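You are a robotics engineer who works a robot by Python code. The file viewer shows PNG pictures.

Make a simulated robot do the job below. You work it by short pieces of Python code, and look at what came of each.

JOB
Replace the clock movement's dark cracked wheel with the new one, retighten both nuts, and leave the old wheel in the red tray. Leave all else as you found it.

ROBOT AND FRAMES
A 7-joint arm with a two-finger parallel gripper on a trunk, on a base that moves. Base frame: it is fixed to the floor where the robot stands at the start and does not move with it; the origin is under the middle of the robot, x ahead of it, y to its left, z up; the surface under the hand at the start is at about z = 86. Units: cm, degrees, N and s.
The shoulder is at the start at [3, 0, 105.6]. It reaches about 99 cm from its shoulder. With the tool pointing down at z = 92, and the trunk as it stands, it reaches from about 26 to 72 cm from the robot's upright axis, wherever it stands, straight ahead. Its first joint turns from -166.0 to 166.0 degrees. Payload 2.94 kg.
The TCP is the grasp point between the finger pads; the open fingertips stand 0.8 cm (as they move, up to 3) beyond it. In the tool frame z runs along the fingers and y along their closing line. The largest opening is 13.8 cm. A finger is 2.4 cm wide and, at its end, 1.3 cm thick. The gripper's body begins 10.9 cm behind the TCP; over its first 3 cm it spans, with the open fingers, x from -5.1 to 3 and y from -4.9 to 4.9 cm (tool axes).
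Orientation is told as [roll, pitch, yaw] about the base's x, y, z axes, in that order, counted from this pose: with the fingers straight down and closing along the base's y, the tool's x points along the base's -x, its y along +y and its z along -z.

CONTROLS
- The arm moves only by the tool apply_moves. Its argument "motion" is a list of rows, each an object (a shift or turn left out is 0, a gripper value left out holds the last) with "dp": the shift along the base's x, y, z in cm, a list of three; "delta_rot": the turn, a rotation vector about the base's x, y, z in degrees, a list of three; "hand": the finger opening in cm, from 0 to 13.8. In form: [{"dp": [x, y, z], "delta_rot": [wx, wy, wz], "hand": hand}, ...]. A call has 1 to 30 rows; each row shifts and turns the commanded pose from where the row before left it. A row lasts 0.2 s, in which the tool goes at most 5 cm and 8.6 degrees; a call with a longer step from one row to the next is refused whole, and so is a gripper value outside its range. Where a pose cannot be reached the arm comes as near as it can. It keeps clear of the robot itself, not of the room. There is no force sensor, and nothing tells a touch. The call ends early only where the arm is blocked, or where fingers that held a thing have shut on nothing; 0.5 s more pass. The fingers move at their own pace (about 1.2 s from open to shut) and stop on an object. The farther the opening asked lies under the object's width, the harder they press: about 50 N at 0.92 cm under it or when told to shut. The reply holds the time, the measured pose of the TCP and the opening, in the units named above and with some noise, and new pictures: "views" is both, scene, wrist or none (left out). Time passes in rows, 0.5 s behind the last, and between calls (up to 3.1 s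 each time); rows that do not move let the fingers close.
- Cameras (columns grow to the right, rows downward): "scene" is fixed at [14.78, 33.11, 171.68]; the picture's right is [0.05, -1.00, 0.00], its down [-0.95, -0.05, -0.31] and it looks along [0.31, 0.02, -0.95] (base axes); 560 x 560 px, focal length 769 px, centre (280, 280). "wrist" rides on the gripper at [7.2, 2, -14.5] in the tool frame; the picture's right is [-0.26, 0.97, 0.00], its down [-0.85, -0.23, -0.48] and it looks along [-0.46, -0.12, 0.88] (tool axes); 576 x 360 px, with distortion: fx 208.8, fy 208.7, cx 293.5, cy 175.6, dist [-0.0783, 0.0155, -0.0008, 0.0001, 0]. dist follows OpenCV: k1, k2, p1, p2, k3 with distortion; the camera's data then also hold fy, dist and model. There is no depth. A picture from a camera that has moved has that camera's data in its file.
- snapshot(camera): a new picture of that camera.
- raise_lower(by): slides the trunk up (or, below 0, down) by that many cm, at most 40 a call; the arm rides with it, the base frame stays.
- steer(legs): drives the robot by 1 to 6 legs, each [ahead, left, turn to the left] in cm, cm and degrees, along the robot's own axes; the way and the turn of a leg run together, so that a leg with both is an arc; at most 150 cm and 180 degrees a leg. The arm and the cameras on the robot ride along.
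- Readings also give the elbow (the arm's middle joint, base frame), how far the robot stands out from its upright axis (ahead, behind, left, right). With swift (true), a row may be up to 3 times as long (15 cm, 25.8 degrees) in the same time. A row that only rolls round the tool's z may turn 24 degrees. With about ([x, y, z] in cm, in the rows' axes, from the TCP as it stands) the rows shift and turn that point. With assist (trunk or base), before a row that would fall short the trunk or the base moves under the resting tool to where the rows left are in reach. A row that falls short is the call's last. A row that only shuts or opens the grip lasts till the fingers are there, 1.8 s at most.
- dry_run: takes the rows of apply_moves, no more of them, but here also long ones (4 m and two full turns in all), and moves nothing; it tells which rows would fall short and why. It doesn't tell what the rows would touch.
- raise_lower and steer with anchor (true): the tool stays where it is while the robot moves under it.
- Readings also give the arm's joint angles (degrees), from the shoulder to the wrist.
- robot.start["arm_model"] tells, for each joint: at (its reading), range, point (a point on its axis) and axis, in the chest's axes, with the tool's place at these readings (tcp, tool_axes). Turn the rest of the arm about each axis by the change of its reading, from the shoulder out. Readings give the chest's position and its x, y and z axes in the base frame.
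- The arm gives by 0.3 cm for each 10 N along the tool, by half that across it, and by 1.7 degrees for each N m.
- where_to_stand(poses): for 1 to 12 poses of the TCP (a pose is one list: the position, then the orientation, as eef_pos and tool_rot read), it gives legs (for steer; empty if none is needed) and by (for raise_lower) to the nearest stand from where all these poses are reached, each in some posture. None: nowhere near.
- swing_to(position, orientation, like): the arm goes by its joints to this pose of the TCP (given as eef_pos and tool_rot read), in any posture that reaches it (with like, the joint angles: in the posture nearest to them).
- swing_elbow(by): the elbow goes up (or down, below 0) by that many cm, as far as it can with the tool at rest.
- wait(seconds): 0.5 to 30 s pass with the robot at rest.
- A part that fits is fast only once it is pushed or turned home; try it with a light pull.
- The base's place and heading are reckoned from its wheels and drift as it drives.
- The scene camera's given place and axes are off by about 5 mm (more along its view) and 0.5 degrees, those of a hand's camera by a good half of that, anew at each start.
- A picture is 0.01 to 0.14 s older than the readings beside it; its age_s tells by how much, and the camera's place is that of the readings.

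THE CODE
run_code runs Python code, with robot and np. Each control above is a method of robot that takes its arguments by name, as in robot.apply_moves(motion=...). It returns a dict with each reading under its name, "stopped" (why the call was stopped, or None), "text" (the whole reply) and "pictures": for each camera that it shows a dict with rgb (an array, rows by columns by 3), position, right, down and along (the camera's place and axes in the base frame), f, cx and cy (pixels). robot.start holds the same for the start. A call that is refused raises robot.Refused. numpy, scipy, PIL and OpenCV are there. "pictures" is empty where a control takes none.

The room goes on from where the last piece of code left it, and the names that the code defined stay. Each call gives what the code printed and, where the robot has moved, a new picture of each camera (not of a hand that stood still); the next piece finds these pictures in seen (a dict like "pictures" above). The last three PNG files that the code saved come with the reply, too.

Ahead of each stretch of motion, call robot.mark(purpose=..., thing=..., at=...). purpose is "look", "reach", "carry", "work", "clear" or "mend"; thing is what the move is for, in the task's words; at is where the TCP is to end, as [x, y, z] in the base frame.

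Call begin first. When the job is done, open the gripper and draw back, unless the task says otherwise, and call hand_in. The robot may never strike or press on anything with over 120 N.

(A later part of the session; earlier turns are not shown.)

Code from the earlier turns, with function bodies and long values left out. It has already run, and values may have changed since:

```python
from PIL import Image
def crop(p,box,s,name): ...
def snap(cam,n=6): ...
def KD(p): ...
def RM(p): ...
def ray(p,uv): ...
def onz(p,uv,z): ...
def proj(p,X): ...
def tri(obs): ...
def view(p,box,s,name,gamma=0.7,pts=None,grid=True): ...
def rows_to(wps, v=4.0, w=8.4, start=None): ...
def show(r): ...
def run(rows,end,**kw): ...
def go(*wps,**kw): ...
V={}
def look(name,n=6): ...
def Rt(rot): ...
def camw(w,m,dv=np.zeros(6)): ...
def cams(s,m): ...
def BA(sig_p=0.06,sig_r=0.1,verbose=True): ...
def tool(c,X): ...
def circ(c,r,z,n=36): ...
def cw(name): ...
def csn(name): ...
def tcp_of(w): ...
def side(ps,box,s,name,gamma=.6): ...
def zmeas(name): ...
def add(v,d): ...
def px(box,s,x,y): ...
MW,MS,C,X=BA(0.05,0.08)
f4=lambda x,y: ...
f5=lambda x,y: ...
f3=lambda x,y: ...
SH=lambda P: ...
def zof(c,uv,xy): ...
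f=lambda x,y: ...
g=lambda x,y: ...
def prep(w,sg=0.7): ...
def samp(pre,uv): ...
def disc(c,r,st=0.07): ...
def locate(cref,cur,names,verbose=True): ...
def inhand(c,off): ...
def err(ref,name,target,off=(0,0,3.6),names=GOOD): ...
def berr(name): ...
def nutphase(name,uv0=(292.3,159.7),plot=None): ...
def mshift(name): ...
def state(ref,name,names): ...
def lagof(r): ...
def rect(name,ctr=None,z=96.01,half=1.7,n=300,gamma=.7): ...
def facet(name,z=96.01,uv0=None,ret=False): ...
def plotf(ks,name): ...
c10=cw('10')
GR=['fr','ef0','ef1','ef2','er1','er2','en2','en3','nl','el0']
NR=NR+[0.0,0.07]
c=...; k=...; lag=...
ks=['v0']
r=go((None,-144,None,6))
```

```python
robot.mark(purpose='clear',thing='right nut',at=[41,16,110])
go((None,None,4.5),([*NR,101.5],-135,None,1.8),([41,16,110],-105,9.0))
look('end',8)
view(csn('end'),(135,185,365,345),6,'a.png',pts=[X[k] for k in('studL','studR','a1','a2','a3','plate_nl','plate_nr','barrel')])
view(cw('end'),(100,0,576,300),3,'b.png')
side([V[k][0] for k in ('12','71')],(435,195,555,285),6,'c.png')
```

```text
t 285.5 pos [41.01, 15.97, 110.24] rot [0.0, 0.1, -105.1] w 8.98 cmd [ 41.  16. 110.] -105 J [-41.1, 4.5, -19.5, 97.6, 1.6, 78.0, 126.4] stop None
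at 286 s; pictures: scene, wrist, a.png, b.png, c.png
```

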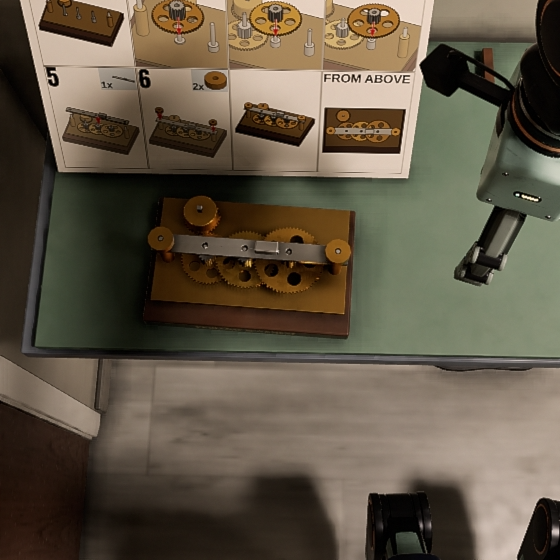

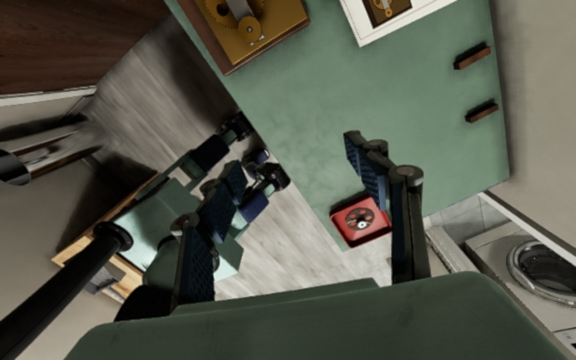

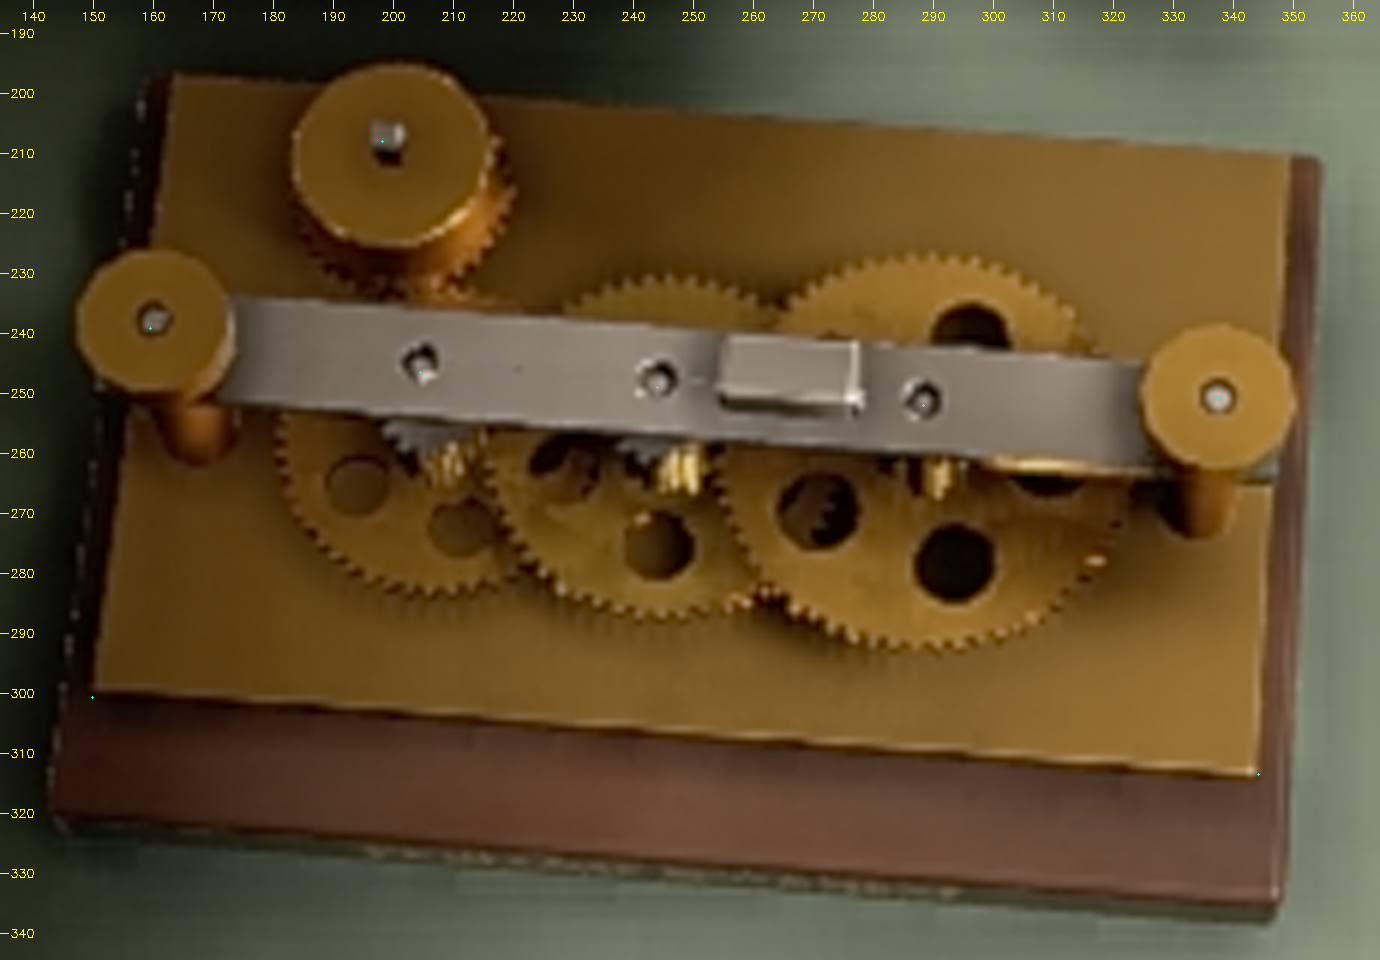

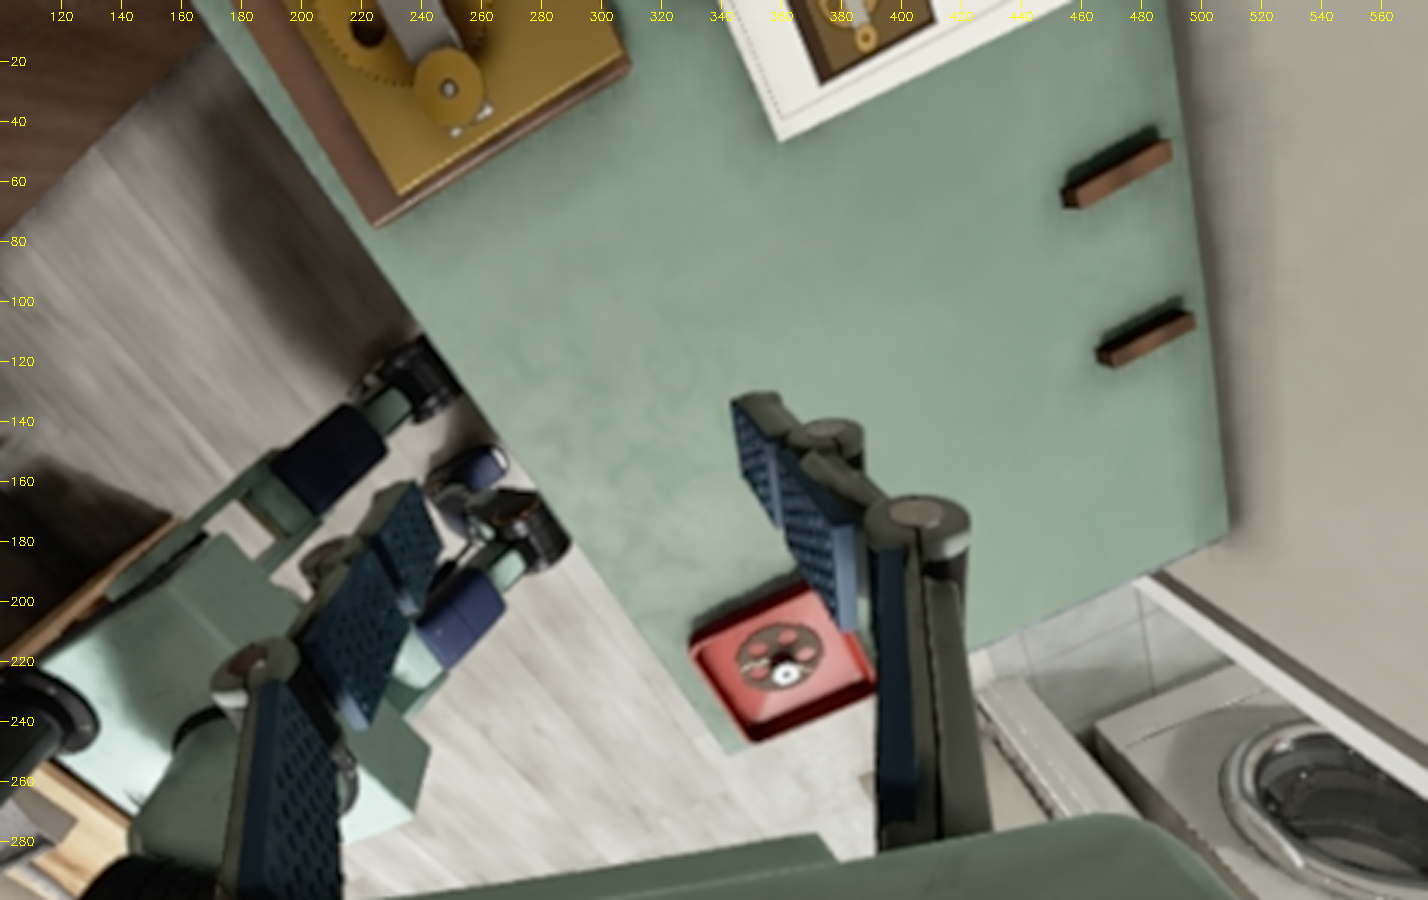

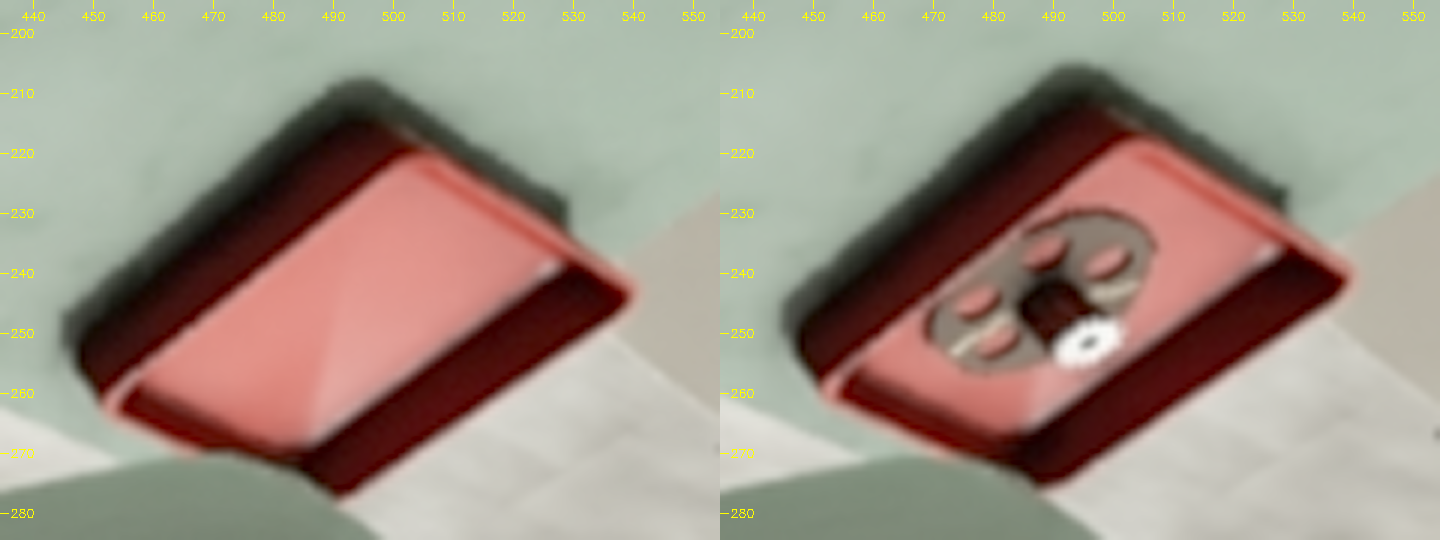

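Request:
hand_in()

```text
Handed in.
```

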